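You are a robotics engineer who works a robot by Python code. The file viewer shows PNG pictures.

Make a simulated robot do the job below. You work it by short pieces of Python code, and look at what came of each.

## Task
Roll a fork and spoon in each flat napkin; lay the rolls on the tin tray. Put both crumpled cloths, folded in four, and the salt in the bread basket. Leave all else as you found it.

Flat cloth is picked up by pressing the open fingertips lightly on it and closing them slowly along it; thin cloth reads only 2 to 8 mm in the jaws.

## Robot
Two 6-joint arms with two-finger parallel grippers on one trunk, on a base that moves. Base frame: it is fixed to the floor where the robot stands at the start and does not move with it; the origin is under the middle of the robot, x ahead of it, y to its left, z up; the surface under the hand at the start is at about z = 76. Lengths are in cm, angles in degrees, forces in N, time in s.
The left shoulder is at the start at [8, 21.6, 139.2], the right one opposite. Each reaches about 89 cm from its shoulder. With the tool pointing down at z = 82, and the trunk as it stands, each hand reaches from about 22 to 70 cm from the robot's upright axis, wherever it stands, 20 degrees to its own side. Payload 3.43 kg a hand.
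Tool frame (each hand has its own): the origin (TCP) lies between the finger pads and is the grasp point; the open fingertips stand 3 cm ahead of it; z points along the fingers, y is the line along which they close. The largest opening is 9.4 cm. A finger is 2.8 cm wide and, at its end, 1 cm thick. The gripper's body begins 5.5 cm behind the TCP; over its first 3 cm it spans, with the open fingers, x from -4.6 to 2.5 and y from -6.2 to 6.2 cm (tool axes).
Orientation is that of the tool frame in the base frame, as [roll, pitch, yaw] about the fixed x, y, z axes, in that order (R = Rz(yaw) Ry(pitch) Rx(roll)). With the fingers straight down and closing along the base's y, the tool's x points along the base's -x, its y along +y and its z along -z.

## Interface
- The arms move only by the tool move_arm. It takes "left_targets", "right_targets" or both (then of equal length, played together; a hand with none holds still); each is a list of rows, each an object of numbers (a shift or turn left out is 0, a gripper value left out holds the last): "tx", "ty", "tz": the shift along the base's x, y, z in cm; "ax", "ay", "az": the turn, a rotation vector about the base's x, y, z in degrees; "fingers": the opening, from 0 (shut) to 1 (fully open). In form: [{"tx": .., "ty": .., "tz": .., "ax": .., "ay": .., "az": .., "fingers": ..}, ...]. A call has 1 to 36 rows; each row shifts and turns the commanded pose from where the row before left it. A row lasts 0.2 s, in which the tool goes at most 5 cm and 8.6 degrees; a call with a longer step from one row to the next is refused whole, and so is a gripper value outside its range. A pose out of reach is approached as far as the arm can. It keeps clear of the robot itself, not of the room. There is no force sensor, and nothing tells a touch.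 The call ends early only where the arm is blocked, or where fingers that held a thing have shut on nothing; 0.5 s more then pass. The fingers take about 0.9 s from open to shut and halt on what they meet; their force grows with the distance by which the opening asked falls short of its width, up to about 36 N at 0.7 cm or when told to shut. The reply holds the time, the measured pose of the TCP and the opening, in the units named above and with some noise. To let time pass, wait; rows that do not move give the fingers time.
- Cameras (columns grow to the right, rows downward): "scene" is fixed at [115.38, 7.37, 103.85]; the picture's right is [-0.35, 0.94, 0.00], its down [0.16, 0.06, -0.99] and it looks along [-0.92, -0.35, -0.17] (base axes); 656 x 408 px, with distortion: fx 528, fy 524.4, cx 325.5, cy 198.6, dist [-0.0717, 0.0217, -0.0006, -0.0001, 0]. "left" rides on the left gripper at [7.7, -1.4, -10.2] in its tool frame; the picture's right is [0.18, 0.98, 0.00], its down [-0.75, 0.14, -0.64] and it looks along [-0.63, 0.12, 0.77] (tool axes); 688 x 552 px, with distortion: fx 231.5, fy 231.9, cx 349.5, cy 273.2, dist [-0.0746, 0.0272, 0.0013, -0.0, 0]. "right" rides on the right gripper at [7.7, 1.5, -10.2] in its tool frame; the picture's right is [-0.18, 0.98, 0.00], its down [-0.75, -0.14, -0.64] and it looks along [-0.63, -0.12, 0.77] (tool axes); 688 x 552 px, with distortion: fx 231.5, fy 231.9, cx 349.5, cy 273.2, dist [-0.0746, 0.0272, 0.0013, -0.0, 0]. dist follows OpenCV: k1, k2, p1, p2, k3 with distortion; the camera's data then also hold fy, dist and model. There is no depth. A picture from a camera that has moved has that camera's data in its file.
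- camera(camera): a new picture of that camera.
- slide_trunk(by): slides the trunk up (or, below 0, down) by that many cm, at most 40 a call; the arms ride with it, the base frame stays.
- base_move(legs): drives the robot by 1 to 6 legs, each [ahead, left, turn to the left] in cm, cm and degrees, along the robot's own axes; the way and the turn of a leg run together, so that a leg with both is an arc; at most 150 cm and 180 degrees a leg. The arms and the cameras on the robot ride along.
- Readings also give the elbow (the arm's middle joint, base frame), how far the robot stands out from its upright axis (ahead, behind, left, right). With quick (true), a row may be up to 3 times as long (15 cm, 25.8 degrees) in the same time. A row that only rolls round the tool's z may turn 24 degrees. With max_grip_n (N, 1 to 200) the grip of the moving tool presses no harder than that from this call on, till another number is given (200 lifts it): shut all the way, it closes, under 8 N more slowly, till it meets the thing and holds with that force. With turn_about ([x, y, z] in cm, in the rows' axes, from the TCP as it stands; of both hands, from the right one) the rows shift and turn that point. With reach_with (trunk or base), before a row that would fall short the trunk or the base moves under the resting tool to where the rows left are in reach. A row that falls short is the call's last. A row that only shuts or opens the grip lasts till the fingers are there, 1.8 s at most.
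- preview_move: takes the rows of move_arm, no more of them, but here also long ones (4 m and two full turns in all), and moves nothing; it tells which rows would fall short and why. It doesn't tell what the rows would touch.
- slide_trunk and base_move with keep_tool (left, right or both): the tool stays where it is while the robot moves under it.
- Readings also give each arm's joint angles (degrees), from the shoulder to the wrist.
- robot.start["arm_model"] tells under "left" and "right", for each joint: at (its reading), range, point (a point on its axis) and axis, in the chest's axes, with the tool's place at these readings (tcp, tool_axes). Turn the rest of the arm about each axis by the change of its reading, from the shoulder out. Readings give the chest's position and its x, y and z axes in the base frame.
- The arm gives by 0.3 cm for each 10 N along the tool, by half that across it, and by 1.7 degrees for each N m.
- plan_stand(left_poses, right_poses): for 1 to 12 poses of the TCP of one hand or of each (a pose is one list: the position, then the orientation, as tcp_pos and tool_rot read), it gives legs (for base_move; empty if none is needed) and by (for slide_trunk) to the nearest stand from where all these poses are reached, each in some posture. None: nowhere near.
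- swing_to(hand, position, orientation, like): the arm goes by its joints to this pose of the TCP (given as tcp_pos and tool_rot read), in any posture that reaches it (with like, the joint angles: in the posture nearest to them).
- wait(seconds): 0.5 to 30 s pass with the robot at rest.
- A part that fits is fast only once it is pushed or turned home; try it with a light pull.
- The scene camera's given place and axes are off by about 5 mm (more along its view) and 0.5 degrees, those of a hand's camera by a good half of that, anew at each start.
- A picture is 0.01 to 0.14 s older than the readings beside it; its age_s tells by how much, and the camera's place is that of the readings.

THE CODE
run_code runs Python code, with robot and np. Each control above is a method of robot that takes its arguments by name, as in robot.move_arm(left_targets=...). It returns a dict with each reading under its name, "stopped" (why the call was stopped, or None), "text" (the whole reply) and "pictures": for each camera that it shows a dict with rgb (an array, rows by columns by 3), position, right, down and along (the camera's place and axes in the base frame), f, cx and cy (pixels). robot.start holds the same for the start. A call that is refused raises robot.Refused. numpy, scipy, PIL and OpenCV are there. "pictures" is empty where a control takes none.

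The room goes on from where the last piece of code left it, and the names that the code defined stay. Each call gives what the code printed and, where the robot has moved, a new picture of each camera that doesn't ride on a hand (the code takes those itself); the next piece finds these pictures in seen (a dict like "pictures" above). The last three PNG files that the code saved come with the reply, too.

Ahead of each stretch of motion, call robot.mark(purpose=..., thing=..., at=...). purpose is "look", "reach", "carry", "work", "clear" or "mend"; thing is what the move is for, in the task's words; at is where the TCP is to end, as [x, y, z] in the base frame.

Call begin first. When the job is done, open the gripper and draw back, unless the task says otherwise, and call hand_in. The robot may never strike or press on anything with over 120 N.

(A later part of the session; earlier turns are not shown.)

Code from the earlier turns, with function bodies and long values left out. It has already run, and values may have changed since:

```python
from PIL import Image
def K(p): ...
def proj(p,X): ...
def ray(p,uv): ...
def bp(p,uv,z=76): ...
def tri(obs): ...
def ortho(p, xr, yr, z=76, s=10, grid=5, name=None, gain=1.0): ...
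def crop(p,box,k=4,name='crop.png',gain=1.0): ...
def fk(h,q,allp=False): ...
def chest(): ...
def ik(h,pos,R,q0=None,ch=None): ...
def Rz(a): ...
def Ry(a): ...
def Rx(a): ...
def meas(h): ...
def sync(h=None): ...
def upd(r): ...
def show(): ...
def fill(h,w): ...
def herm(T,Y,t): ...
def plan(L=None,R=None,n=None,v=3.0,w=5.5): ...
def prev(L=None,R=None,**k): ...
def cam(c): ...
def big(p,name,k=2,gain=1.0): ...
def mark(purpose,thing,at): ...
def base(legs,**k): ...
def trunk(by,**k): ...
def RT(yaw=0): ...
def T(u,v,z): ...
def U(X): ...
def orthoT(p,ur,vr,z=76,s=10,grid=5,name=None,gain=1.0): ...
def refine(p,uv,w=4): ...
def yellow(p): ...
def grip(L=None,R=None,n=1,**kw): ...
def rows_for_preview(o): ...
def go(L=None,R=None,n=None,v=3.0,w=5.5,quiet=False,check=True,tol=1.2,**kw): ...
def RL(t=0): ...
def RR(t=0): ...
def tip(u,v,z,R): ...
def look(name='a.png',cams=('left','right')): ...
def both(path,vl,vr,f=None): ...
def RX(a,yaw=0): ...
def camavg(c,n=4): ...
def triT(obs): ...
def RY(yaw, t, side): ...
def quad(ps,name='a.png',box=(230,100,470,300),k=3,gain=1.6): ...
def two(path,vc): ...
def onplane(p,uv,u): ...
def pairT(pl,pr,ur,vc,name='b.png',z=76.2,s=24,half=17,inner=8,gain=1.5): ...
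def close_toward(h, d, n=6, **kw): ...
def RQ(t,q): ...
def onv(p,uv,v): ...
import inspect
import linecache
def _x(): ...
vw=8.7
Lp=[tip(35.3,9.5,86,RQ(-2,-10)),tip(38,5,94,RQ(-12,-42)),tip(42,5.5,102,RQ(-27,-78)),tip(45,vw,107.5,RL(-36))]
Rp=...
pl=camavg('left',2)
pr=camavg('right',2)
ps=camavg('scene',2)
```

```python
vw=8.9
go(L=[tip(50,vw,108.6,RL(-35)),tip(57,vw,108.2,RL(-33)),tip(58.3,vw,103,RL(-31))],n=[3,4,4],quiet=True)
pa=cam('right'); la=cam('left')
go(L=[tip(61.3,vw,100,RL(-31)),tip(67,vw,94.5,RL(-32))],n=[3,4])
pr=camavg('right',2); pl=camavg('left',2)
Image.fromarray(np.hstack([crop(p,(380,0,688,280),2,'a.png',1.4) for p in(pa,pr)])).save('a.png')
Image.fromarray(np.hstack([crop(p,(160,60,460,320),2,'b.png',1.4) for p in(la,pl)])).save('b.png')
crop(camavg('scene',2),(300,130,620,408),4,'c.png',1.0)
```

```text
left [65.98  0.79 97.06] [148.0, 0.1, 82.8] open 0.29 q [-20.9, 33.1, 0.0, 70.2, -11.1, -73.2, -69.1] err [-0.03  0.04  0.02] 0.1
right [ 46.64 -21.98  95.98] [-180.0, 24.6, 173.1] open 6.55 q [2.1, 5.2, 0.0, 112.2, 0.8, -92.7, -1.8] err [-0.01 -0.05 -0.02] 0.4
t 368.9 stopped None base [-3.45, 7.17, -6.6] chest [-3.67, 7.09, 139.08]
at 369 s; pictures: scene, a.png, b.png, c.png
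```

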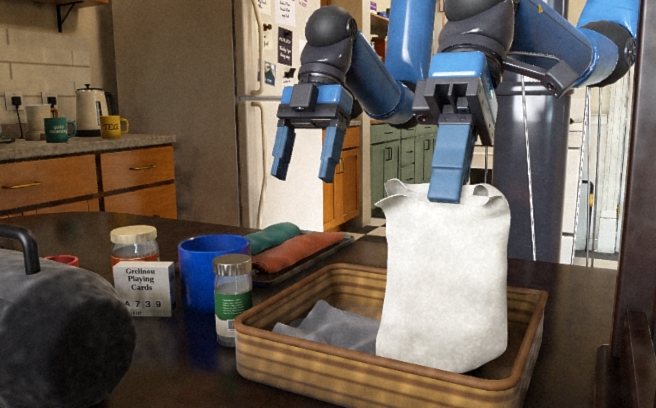

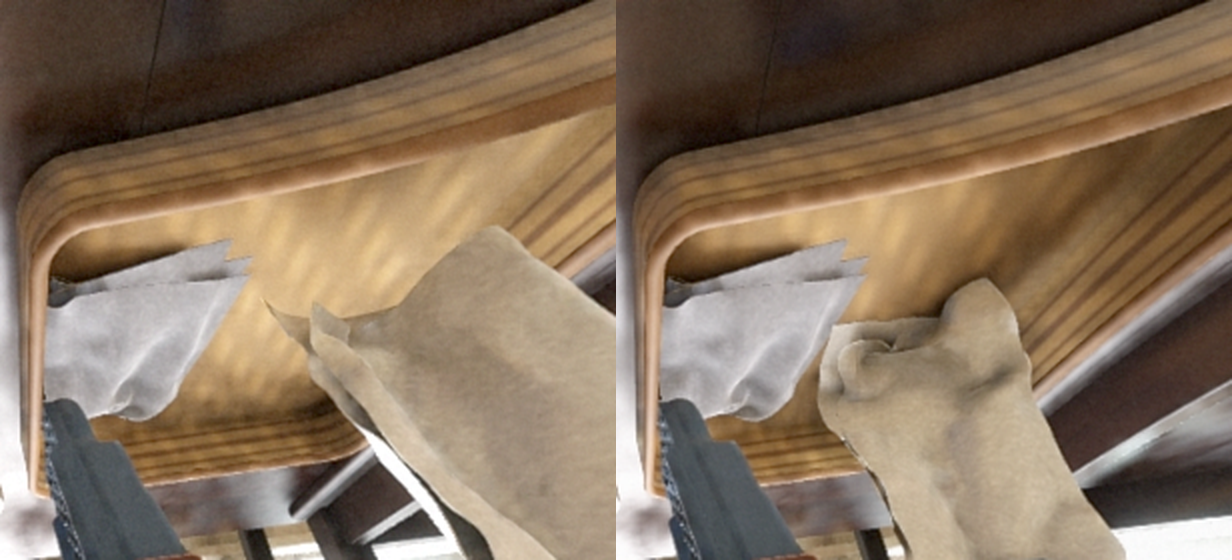

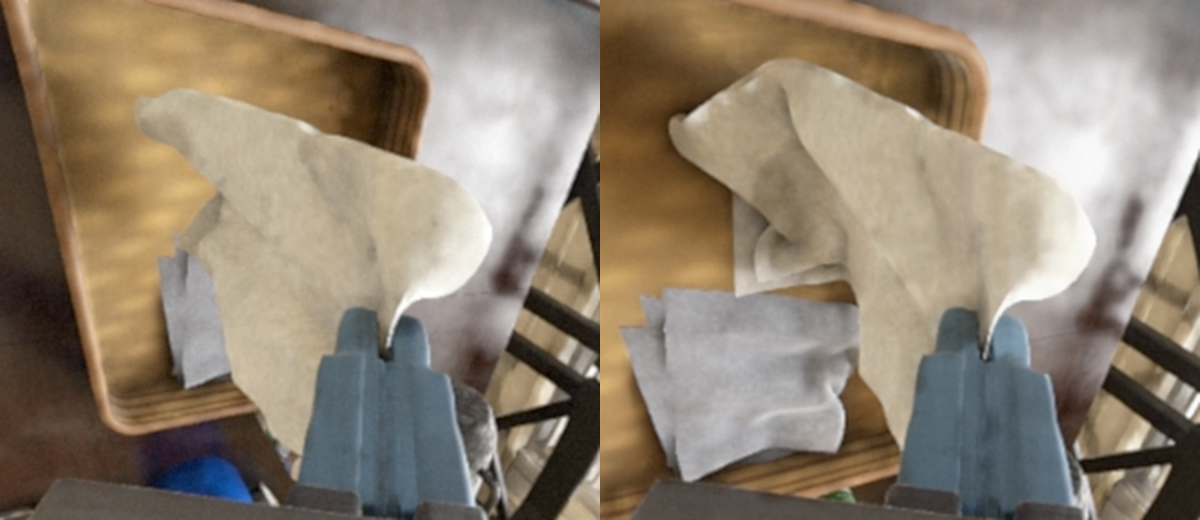

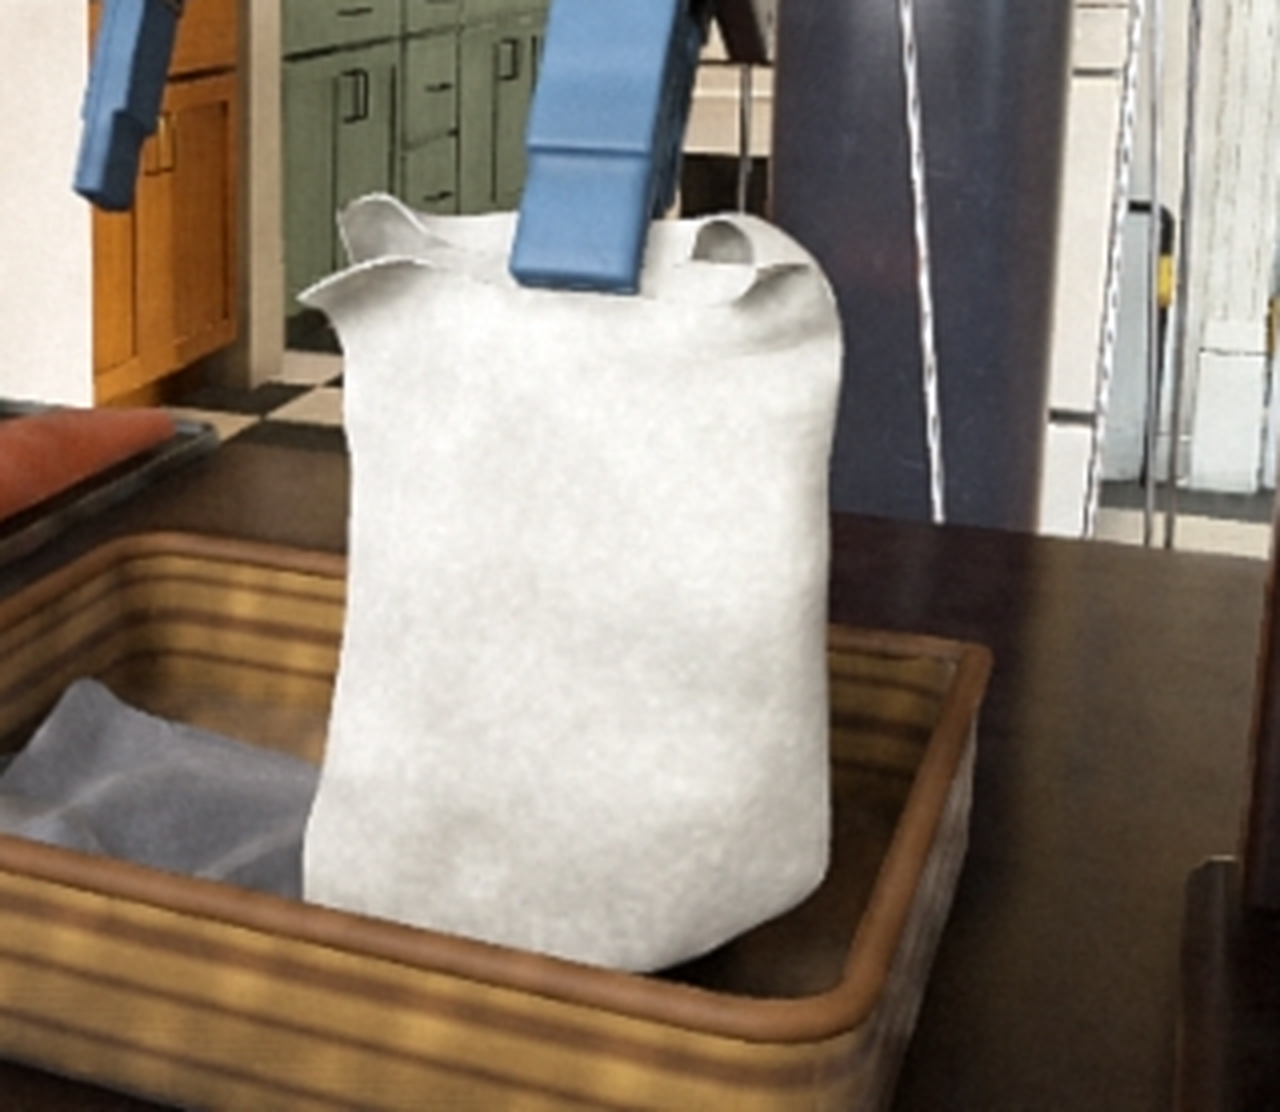

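```python
a=orthoT(pl,(50,76),(-6,20),z=77.1,s=28,grid=2,gain=1.4); b=orthoT(pr,(50,76),(-6,20),z=77.1,s=28,grid=2,gain=1.4)
Image.fromarray(np.hstack([a,b])).save('b.png')
Image.fromarray(np.hstack([crop(pl,(180,80,310,220),5,'a.png',1.3),crop(pr,(470,120,600,260),5,'a.png',1.3)])).save('a.png')
```

```text
at 369 s; pictures: b.png, a.png
```

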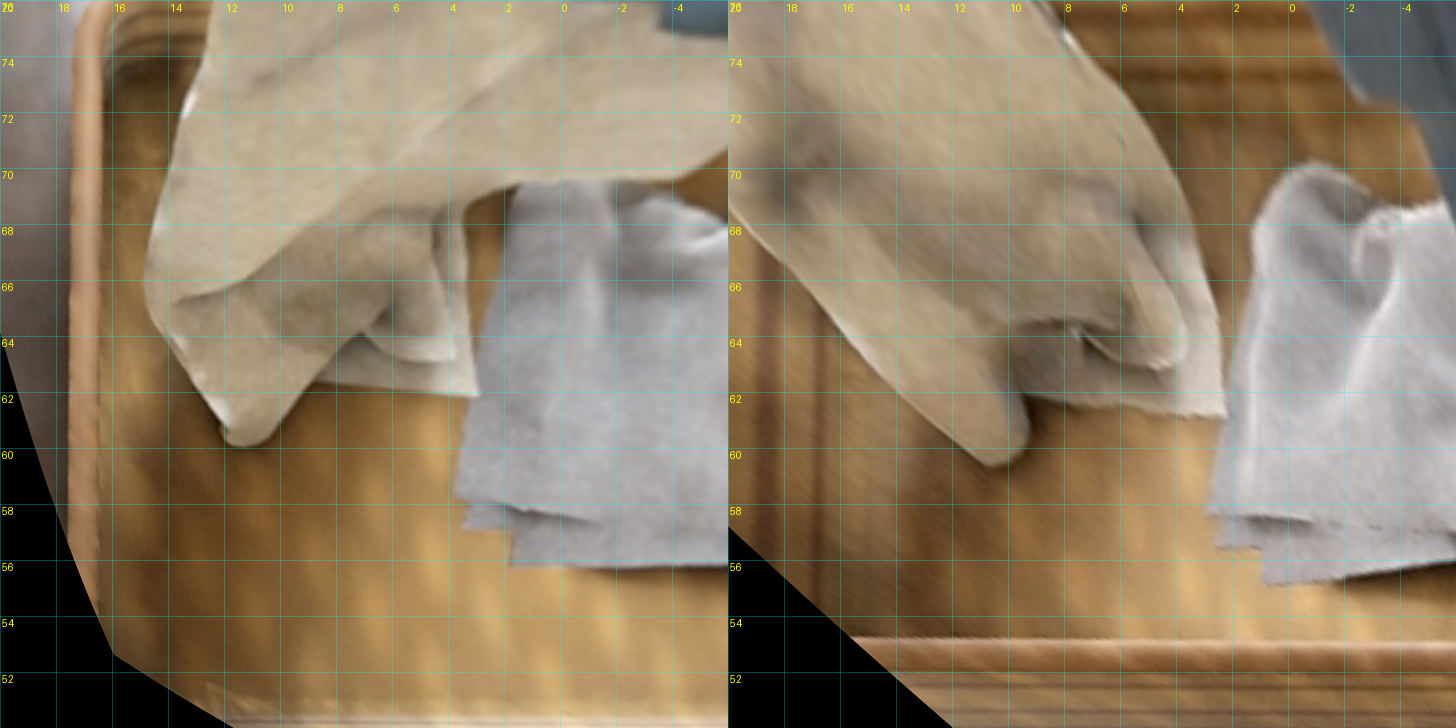

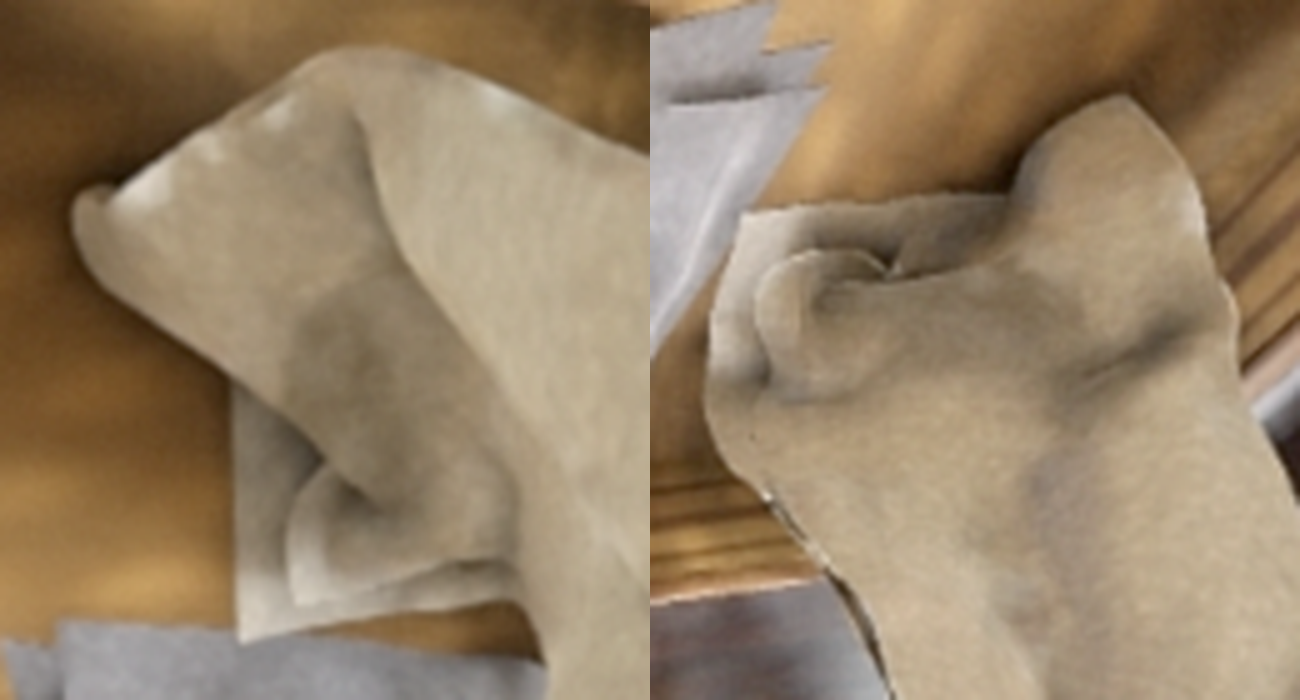

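```python
vw=9.1
mark('mend','white cloth',T(69,vw,89))
go(L=[tip(61.5,vw,100.8,RL(-30)),tip(56.4,vw,102.6,RL(-28))],n=[4,4],quiet=True)
go(L=[tip(58,vw,98.8,RL(-29)),tip(63.3,vw,93.6,RL(-31)),tip(70.3,vw,86.6,RL(-33))],n=[3,4,5])
pr=camavg('right',2); pl=camavg('left',2)
a=orthoT(pl,(50,76),(-6,20),z=77.1,s=28,grid=2,gain=1.4); b=orthoT(pr,(50,76),(-6,20),z=77.1,s=28,grid=2,gain=1.4)
Image.fromarray(np.hstack([a,b])).save('b.png')
Image.fromarray(np.hstack([crop(pl,(100,50,440,320),2,'a.png',1.3),crop(pr,(348,30,688,300),2,'a.png',1.3)])).save('a.png')
crop(camavg('scene',2),(300,180,620,408),4,'c.png',1.0)
```

```text
left [69.25  0.63 89.06] [147.3, 0.2, 82.9] open 0.29 q [-19.6, 40.5, 0.0, 42.4, -12.9, -52.3, -65.6] err [-0.01  0.09 -0.06] 0.4
right [ 46.66 -21.99  95.96] [-180.0, 24.6, 173.1] open 6.55 q [2.1, 5.2, 0.0, 112.2, 0.8, -92.7, -1.8] err [ 0.01 -0.06 -0.04] 0.4
t 373.9 stopped None base [-3.45, 7.17, -6.6] chest [-3.64, 7.07, 139.08]
at 374 s; pictures: scene, b.png, a.png, c.png
```

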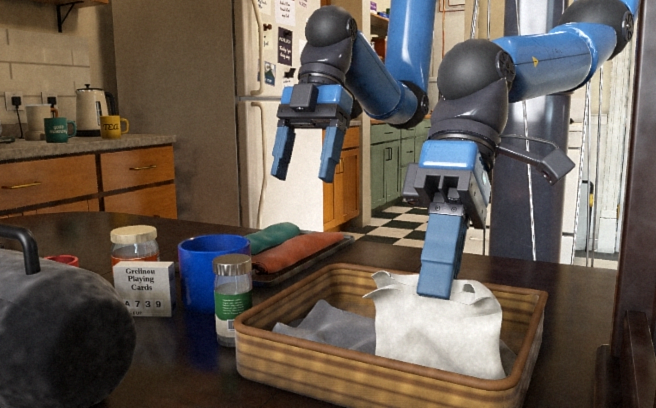

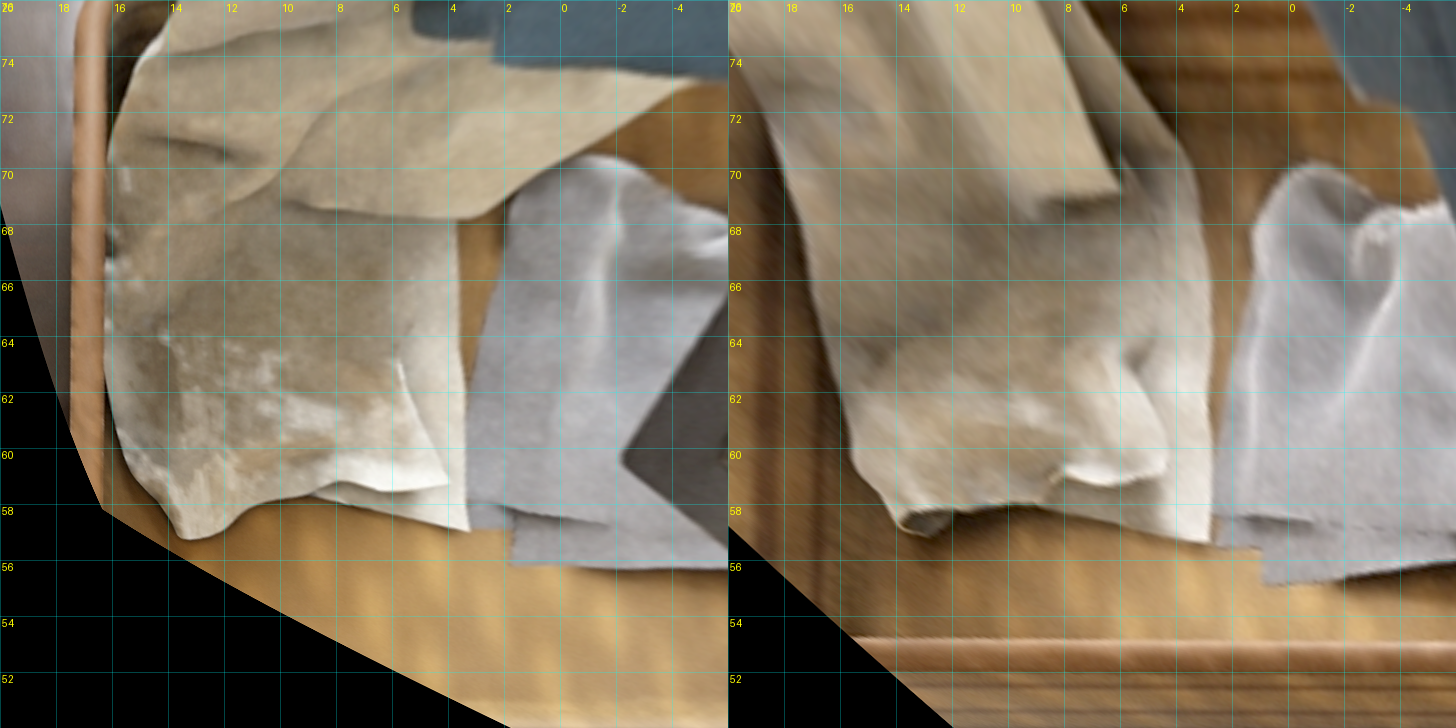

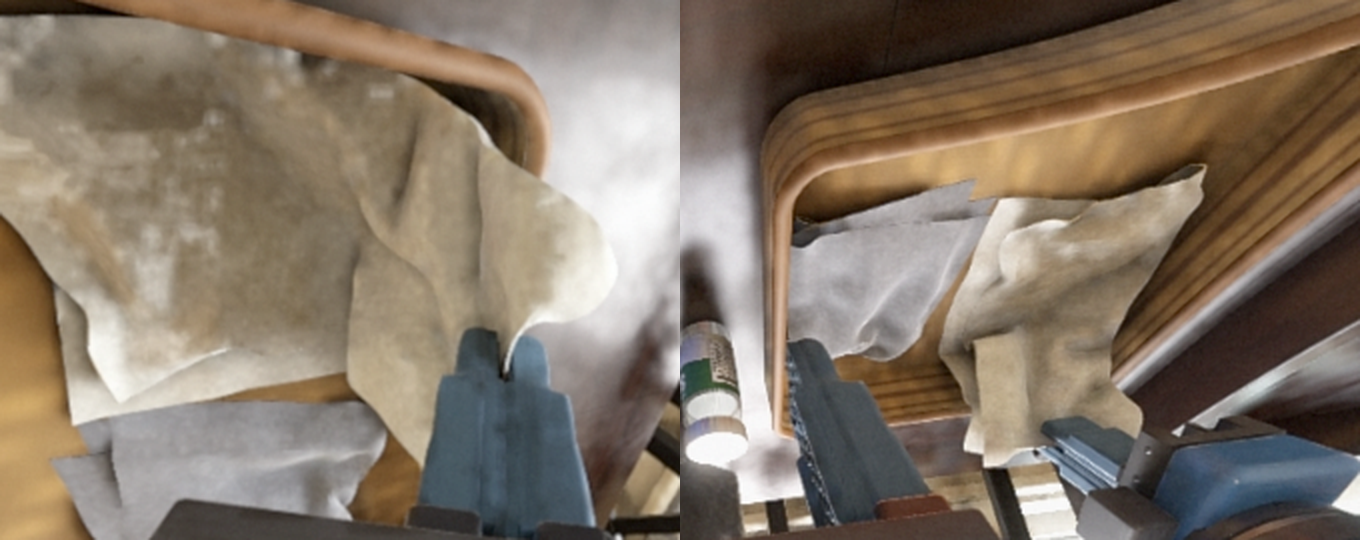

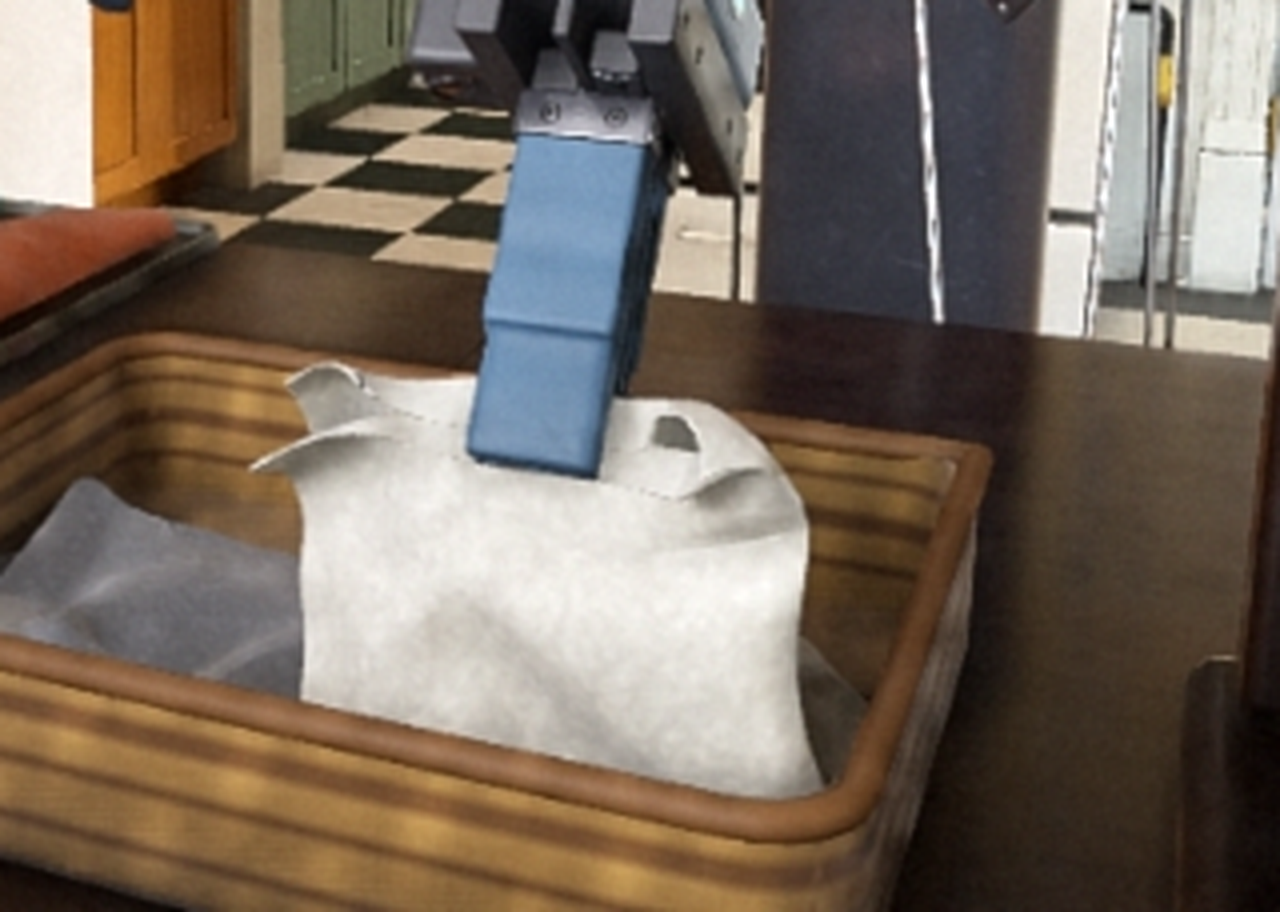

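```python
vw=9.3
mark('work','white cloth',T(58.5,vw,82))
go(L=[tip(66,vw,86.8,RL(-31)),tip(62,vw,84,RL(-29)),tip(60.0,vw,80.2,RL(-28))],n=[3,3,4])
pr=camavg('right',2); pl=camavg('left',2)
a=orthoT(pl,(50,76),(-6,20),z=78,s=28,grid=2,gain=1.4); b=orthoT(pr,(50,76),(-6,20),z=78,s=28,grid=2,gain=1.4)
Image.fromarray(np.hstack([a,b])).save('b.png')
Image.fromarray(np.hstack([crop(pl,(200,50,540,320),2,'a.png',1.3),crop(pr,(348,30,688,300),2,'a.png',1.3)])).save('a.png')
crop(camavg('scene',2),(300,220,620,408),4,'c.png',1.0)
```

```text
left [59.26  1.97 82.78] [151.8, 0.2, 83.0] open 0.29 q [-22.9, 23.8, 0.0, 61.1, -12.1, -59.1, -63.4] err [-0.03 -0.02 -0.07] 0.3
right [ 46.65 -21.99  95.97] [-180.0, 24.6, 173.1] open 6.55 q [2.2, 5.2, 0.0, 112.2, 0.8, -92.7, -1.8] err [ 0.   -0.06 -0.03] 0.4
t 376.6 stopped None base [-3.45, 7.17, -6.6] chest [-3.66, 7.08, 139.08]
at 377 s; pictures: scene, b.png, a.png, c.png
```

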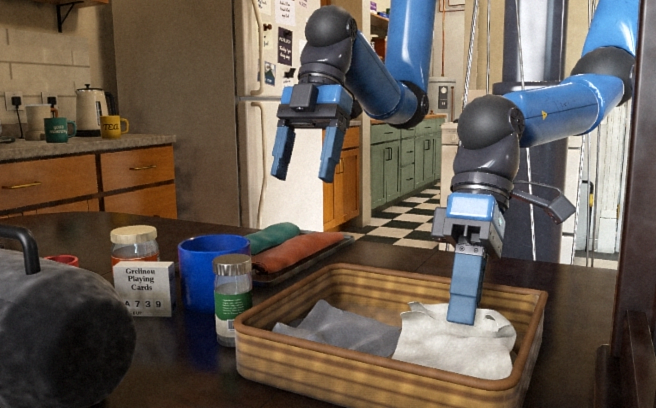

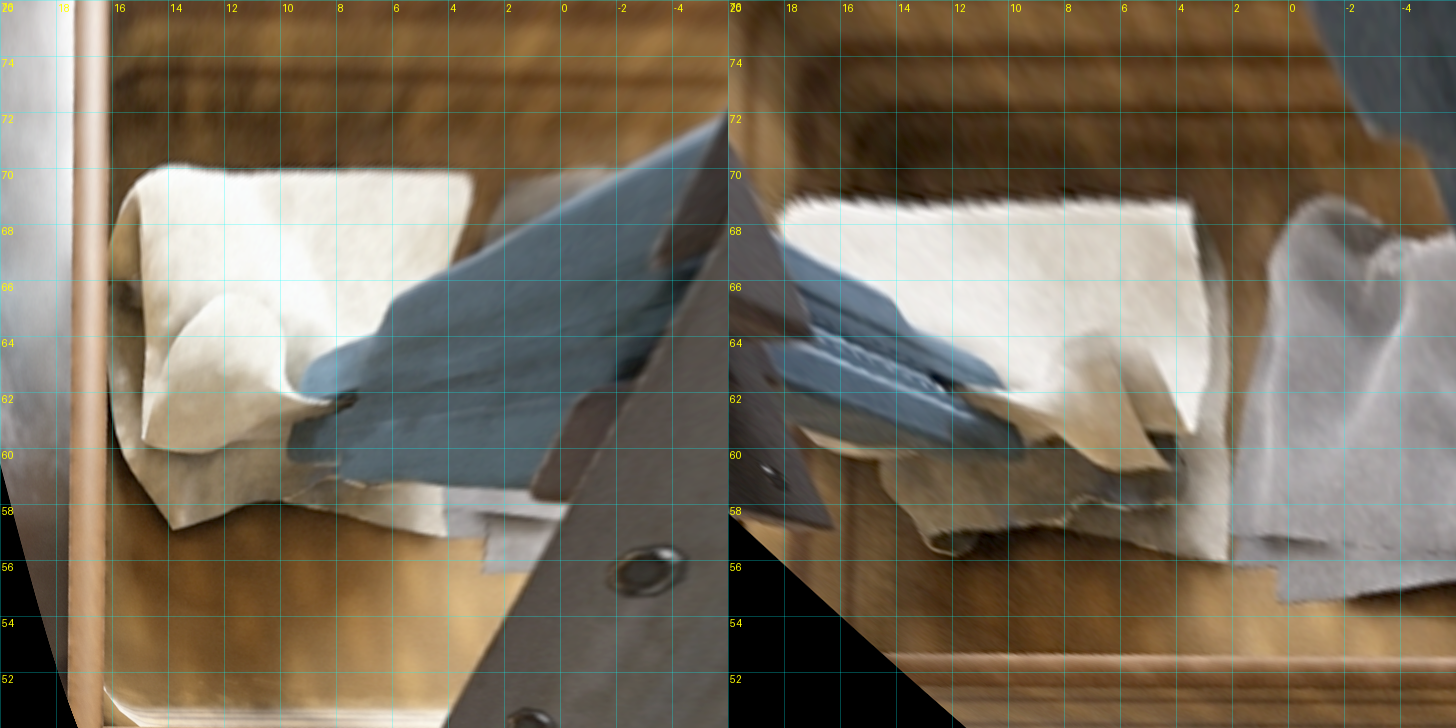

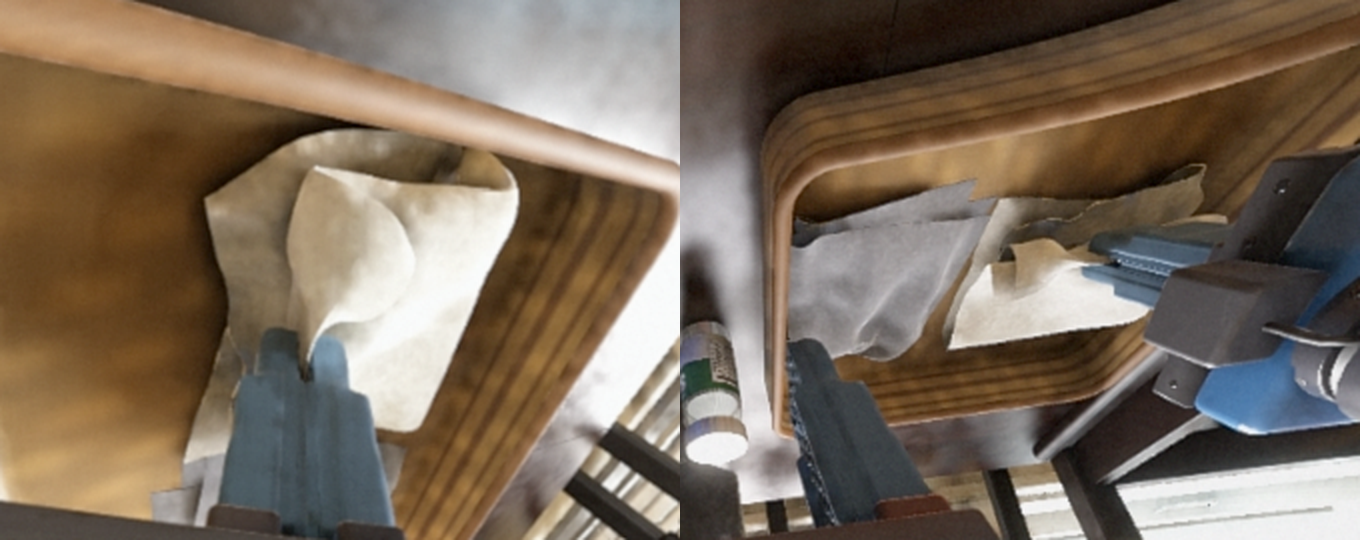

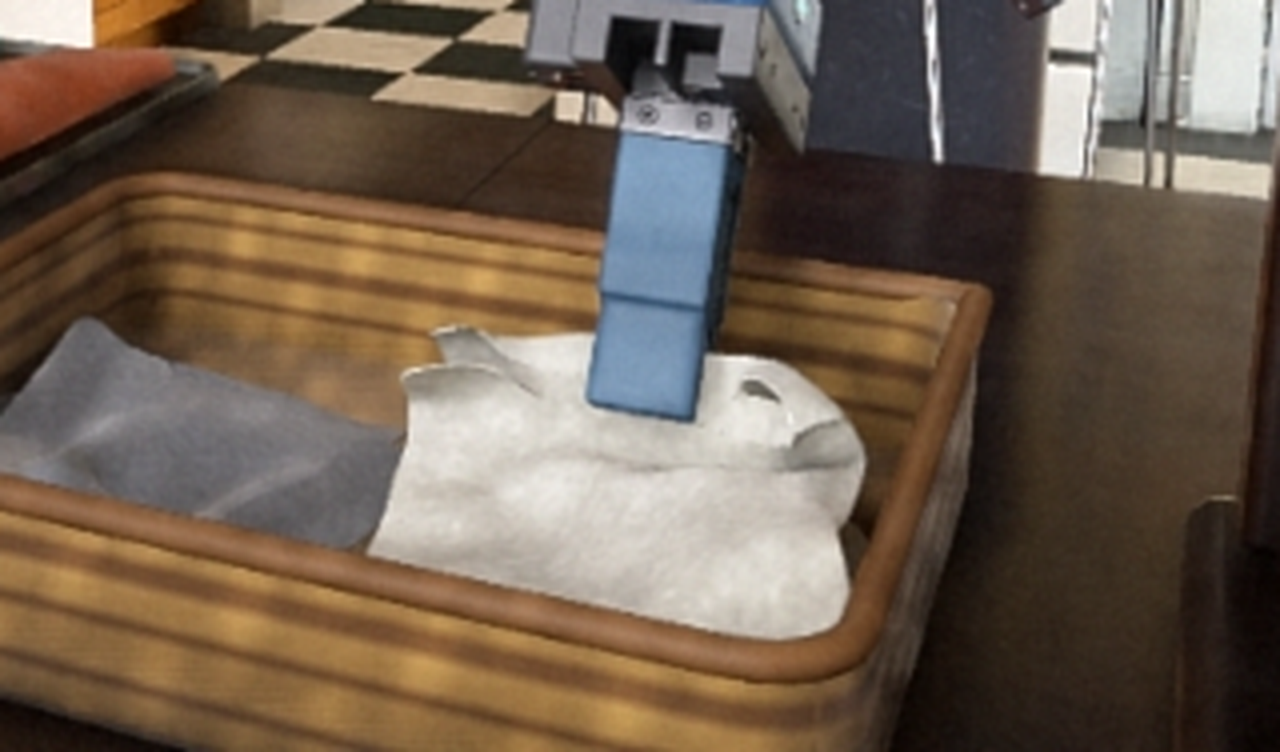

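```python
go(L=[tip(59.5,vw,78.7,RL(-24))],n=[3],quiet=True)
grip(L=1.6)
mark('clear','white cloth',T(56,vw,88))
go(L=[tip(58,vw,78.3,RL(-12))+(1.8,),tip(56.0,vw,78.4,RL(-3))+(1.8,),tip(56.3,vw,84.5,RL(-8))+(3,)],n=[3,3,3],w=7)
pr=camavg('right',3); pl=camavg('left',3)
a=orthoT(pl,(50,76),(-6,20),z=78,s=28,grid=2,gain=1.4); b=orthoT(pr,(50,76),(-6,20),z=78,s=28,grid=2,gain=1.4)
Image.fromarray(np.hstack([a,b])).save('b.png')
Image.fromarray(np.hstack([crop(pl,(260,70,600,340),2,'a.png',1.3),crop(pr,(348,30,688,300),2,'a.png',1.3)])).save('a.png')
crop(camavg('scene',3),(300,220,620,408),4,'c.png',1.0)
```

```text
grip 1.57 6.55 None
left [56.56  2.34 87.5 ] [172.0, 0.3, 82.8] open 2.98 q [-21.1, 29.6, 0.0, 64.2, -2.6, -86.2, -69.4] err [-0.04  0.02  0.03] 0.3
right [ 46.65 -22.    95.97] [-180.0, 24.6, 173.1] open 6.55 q [2.2, 5.2, 0.0, 112.2, 0.8, -92.7, -1.8] err [ 0.   -0.07 -0.03] 0.4
t 380.5 stopped None base [-3.45, 7.17, -6.6] chest [-3.67, 7.07, 139.08]
at 380 s; pictures: scene, b.png, a.png, c.png
```

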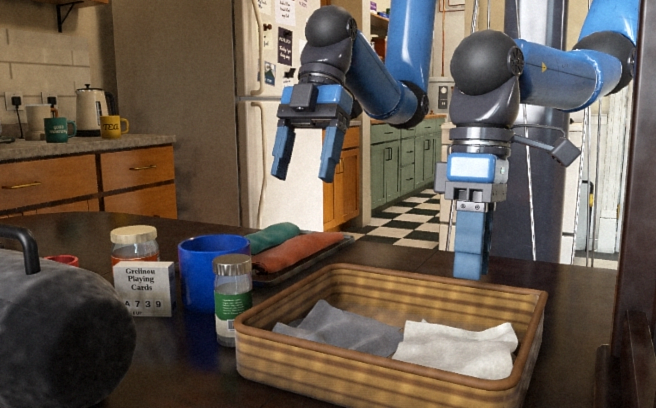

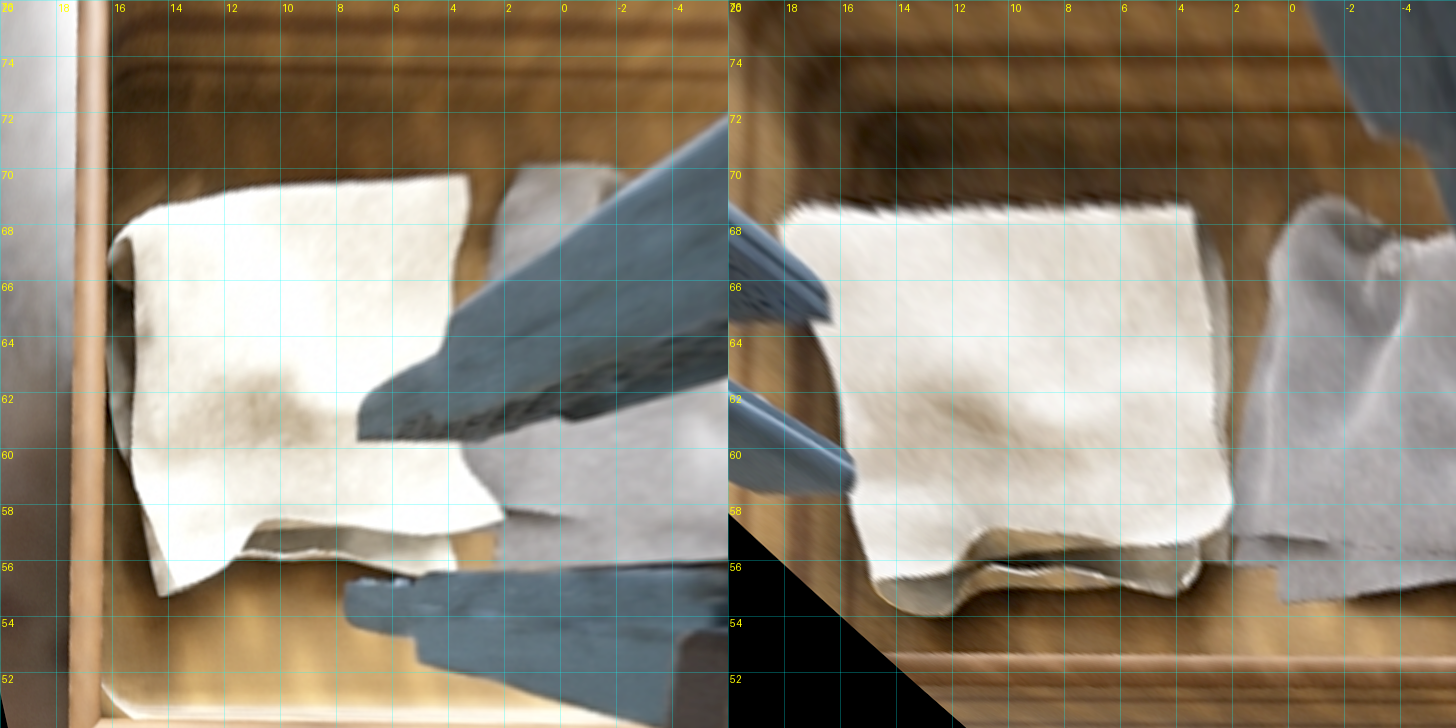

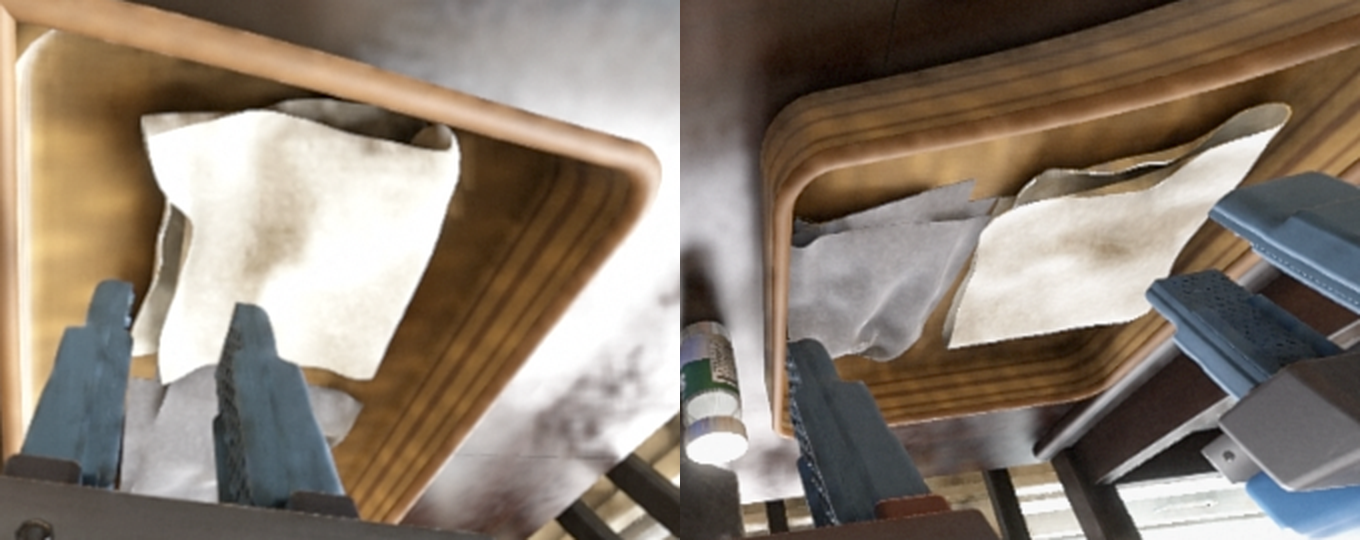

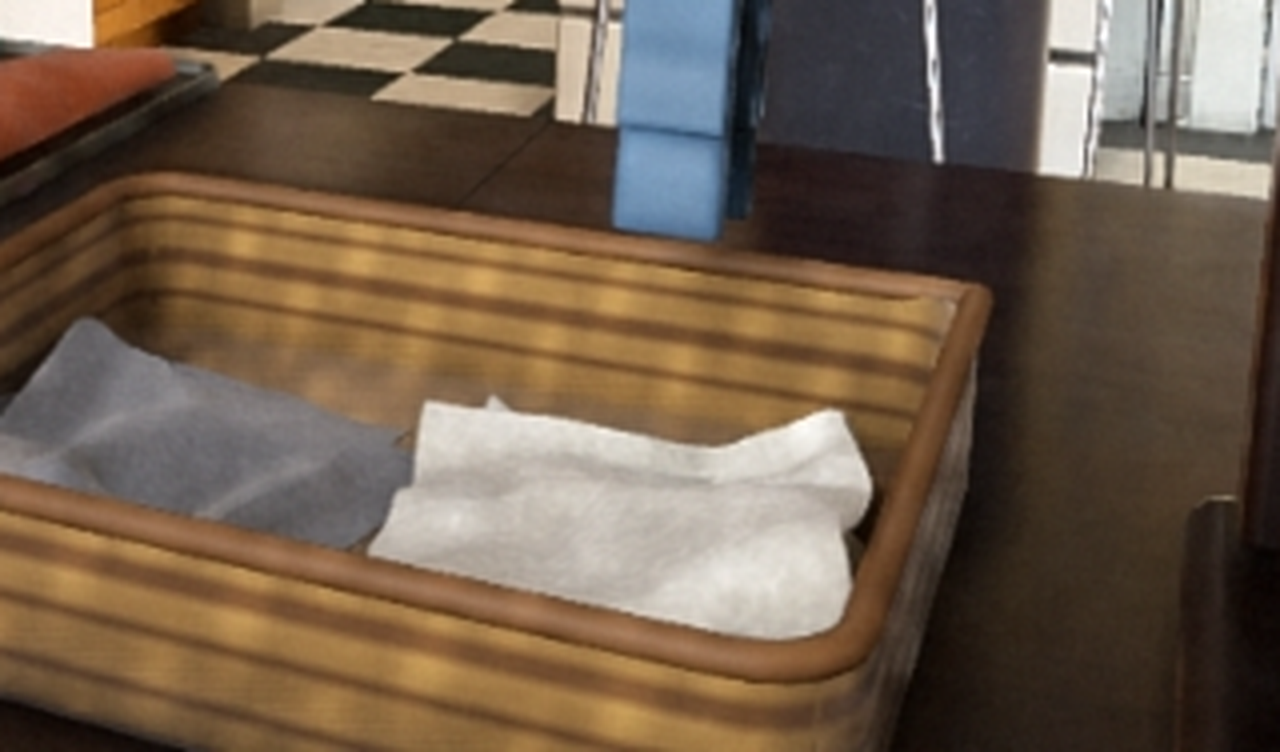

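```python
ps=camavg('scene',4)
crop(ps,(380,300,540,400),8,'c.png',1.0)
crop(pl,(310,100,510,280),6,'a.png',1.2)
crop(pr,(470,60,670,220),6,'b.png',1.2)
print(U(pl['position']),U(pr['position']))
```

```text
[52.97 17.08 97.33] [ 37.73 -14.62 101.94]
at 380 s; pictures: c.png, a.png, b.png
```

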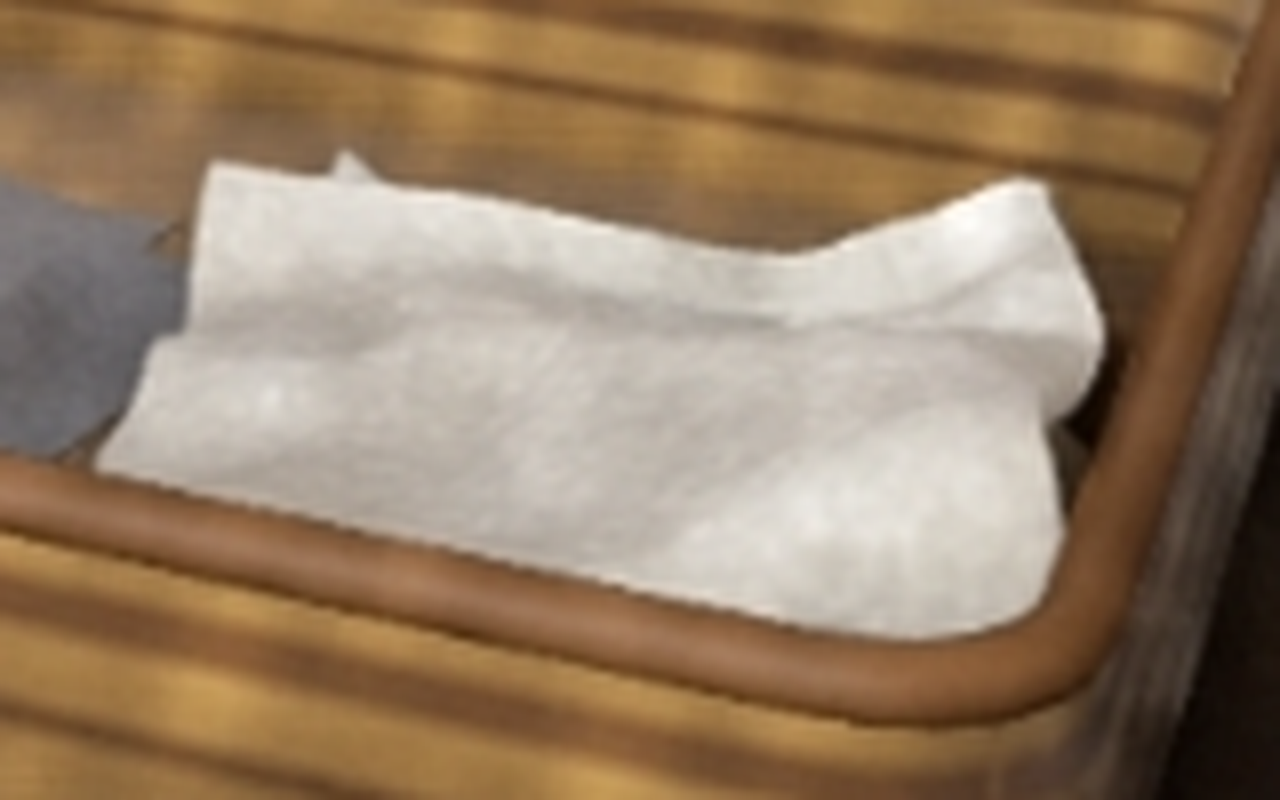

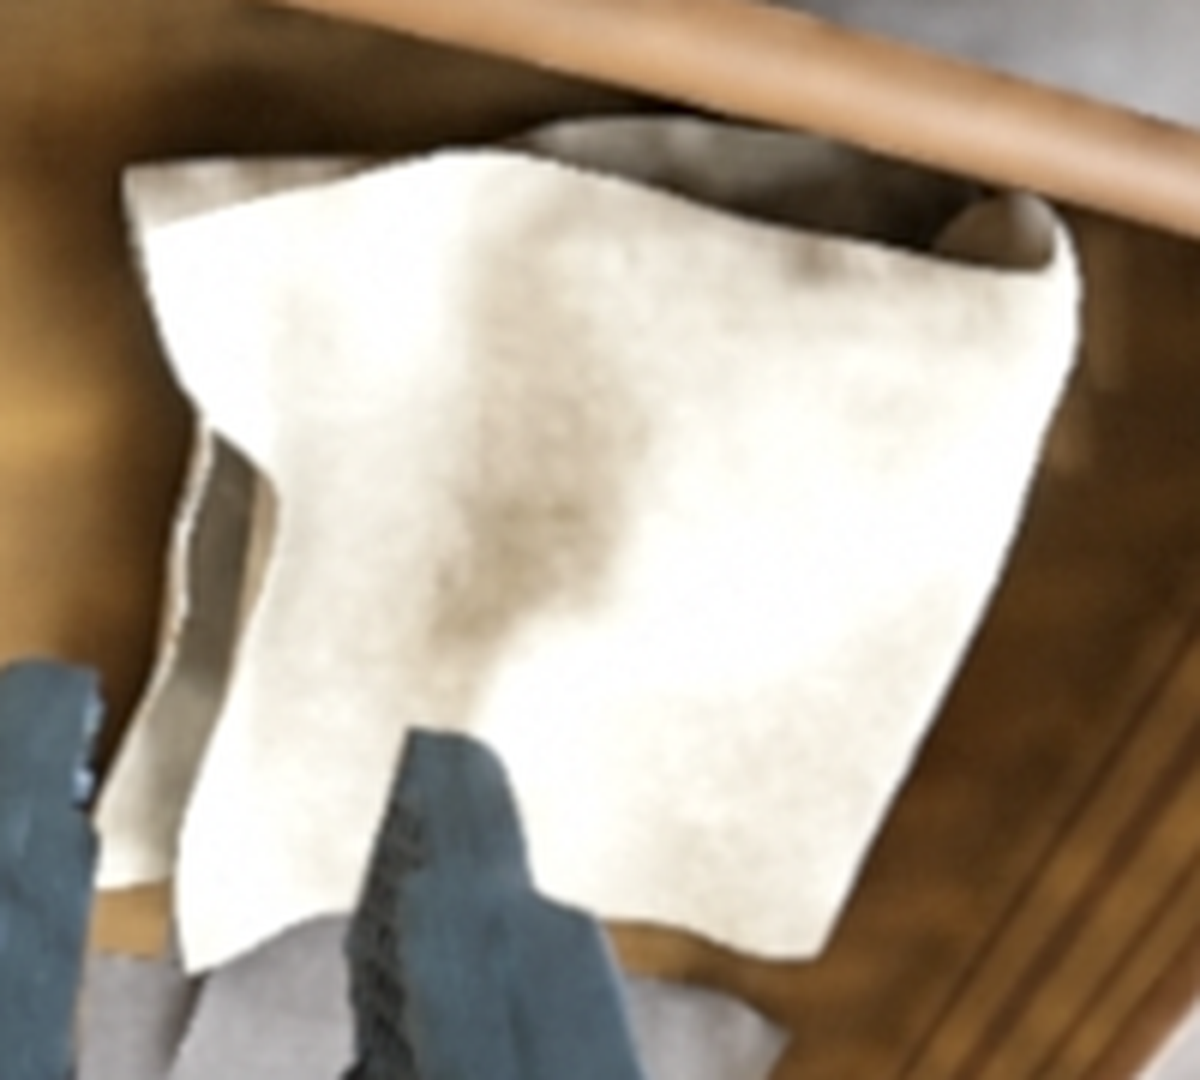

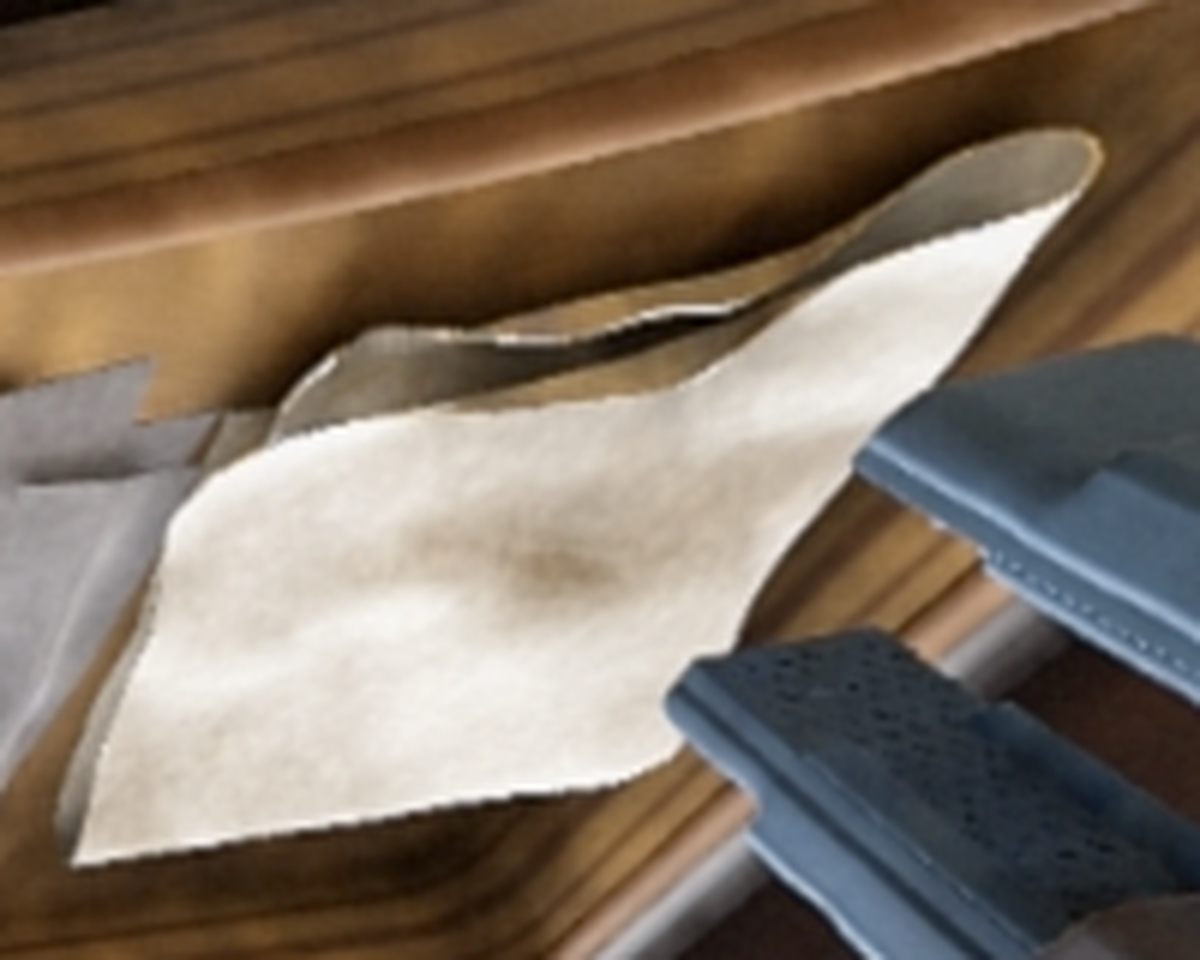

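```python
Ls=lambda x,y:(pl,(310+x/6,100+y/6)); Rs=lambda x,y:(pr,(470+x/6,60+y/6)); Ss=lambda x,y:(ps,(380+x/8,300+y/8))
print('fold corner near-left',triT([Ls(145,235),Rs(1075,195),Ss(1035,182)]))
print('top right corner',triT([Ls(188,970),Ss(212,162)]))
print('far right',triT([Ls(818,955),Rs(75,865),Ss(100,465)]))
print('far left',triT([Ls(1055,270),Rs(650,775)]))
for uv in [(505,354),(500,350),(490,365)]: print(onv(ps,uv,13.5))
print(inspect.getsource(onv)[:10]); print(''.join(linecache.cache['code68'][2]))
# salt lid centre
crop(ps,(200,240,270,360),9,'c.png',1.0)
crop(pr,(335,175,395,275),10,'a.png',1.0)
```

```text
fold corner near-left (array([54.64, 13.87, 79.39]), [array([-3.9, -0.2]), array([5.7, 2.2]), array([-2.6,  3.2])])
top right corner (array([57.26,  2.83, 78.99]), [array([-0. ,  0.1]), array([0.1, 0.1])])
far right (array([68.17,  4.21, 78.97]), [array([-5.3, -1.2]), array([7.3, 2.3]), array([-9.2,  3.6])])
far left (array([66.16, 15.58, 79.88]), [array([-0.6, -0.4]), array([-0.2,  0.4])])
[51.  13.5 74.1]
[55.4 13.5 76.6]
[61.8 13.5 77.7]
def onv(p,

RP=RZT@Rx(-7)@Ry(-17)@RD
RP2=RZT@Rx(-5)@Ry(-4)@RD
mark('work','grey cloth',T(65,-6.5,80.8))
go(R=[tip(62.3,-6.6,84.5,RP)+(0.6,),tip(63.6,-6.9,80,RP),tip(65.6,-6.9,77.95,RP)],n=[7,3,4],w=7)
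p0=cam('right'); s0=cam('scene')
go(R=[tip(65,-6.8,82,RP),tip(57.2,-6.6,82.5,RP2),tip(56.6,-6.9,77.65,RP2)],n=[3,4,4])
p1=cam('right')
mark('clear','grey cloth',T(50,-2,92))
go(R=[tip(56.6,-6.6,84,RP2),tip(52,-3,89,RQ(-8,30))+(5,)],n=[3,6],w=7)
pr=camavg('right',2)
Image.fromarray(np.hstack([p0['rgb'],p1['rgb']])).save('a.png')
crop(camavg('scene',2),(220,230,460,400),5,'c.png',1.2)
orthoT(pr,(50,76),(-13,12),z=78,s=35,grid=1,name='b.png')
at 380 s; pictures: c.png, a.png
```

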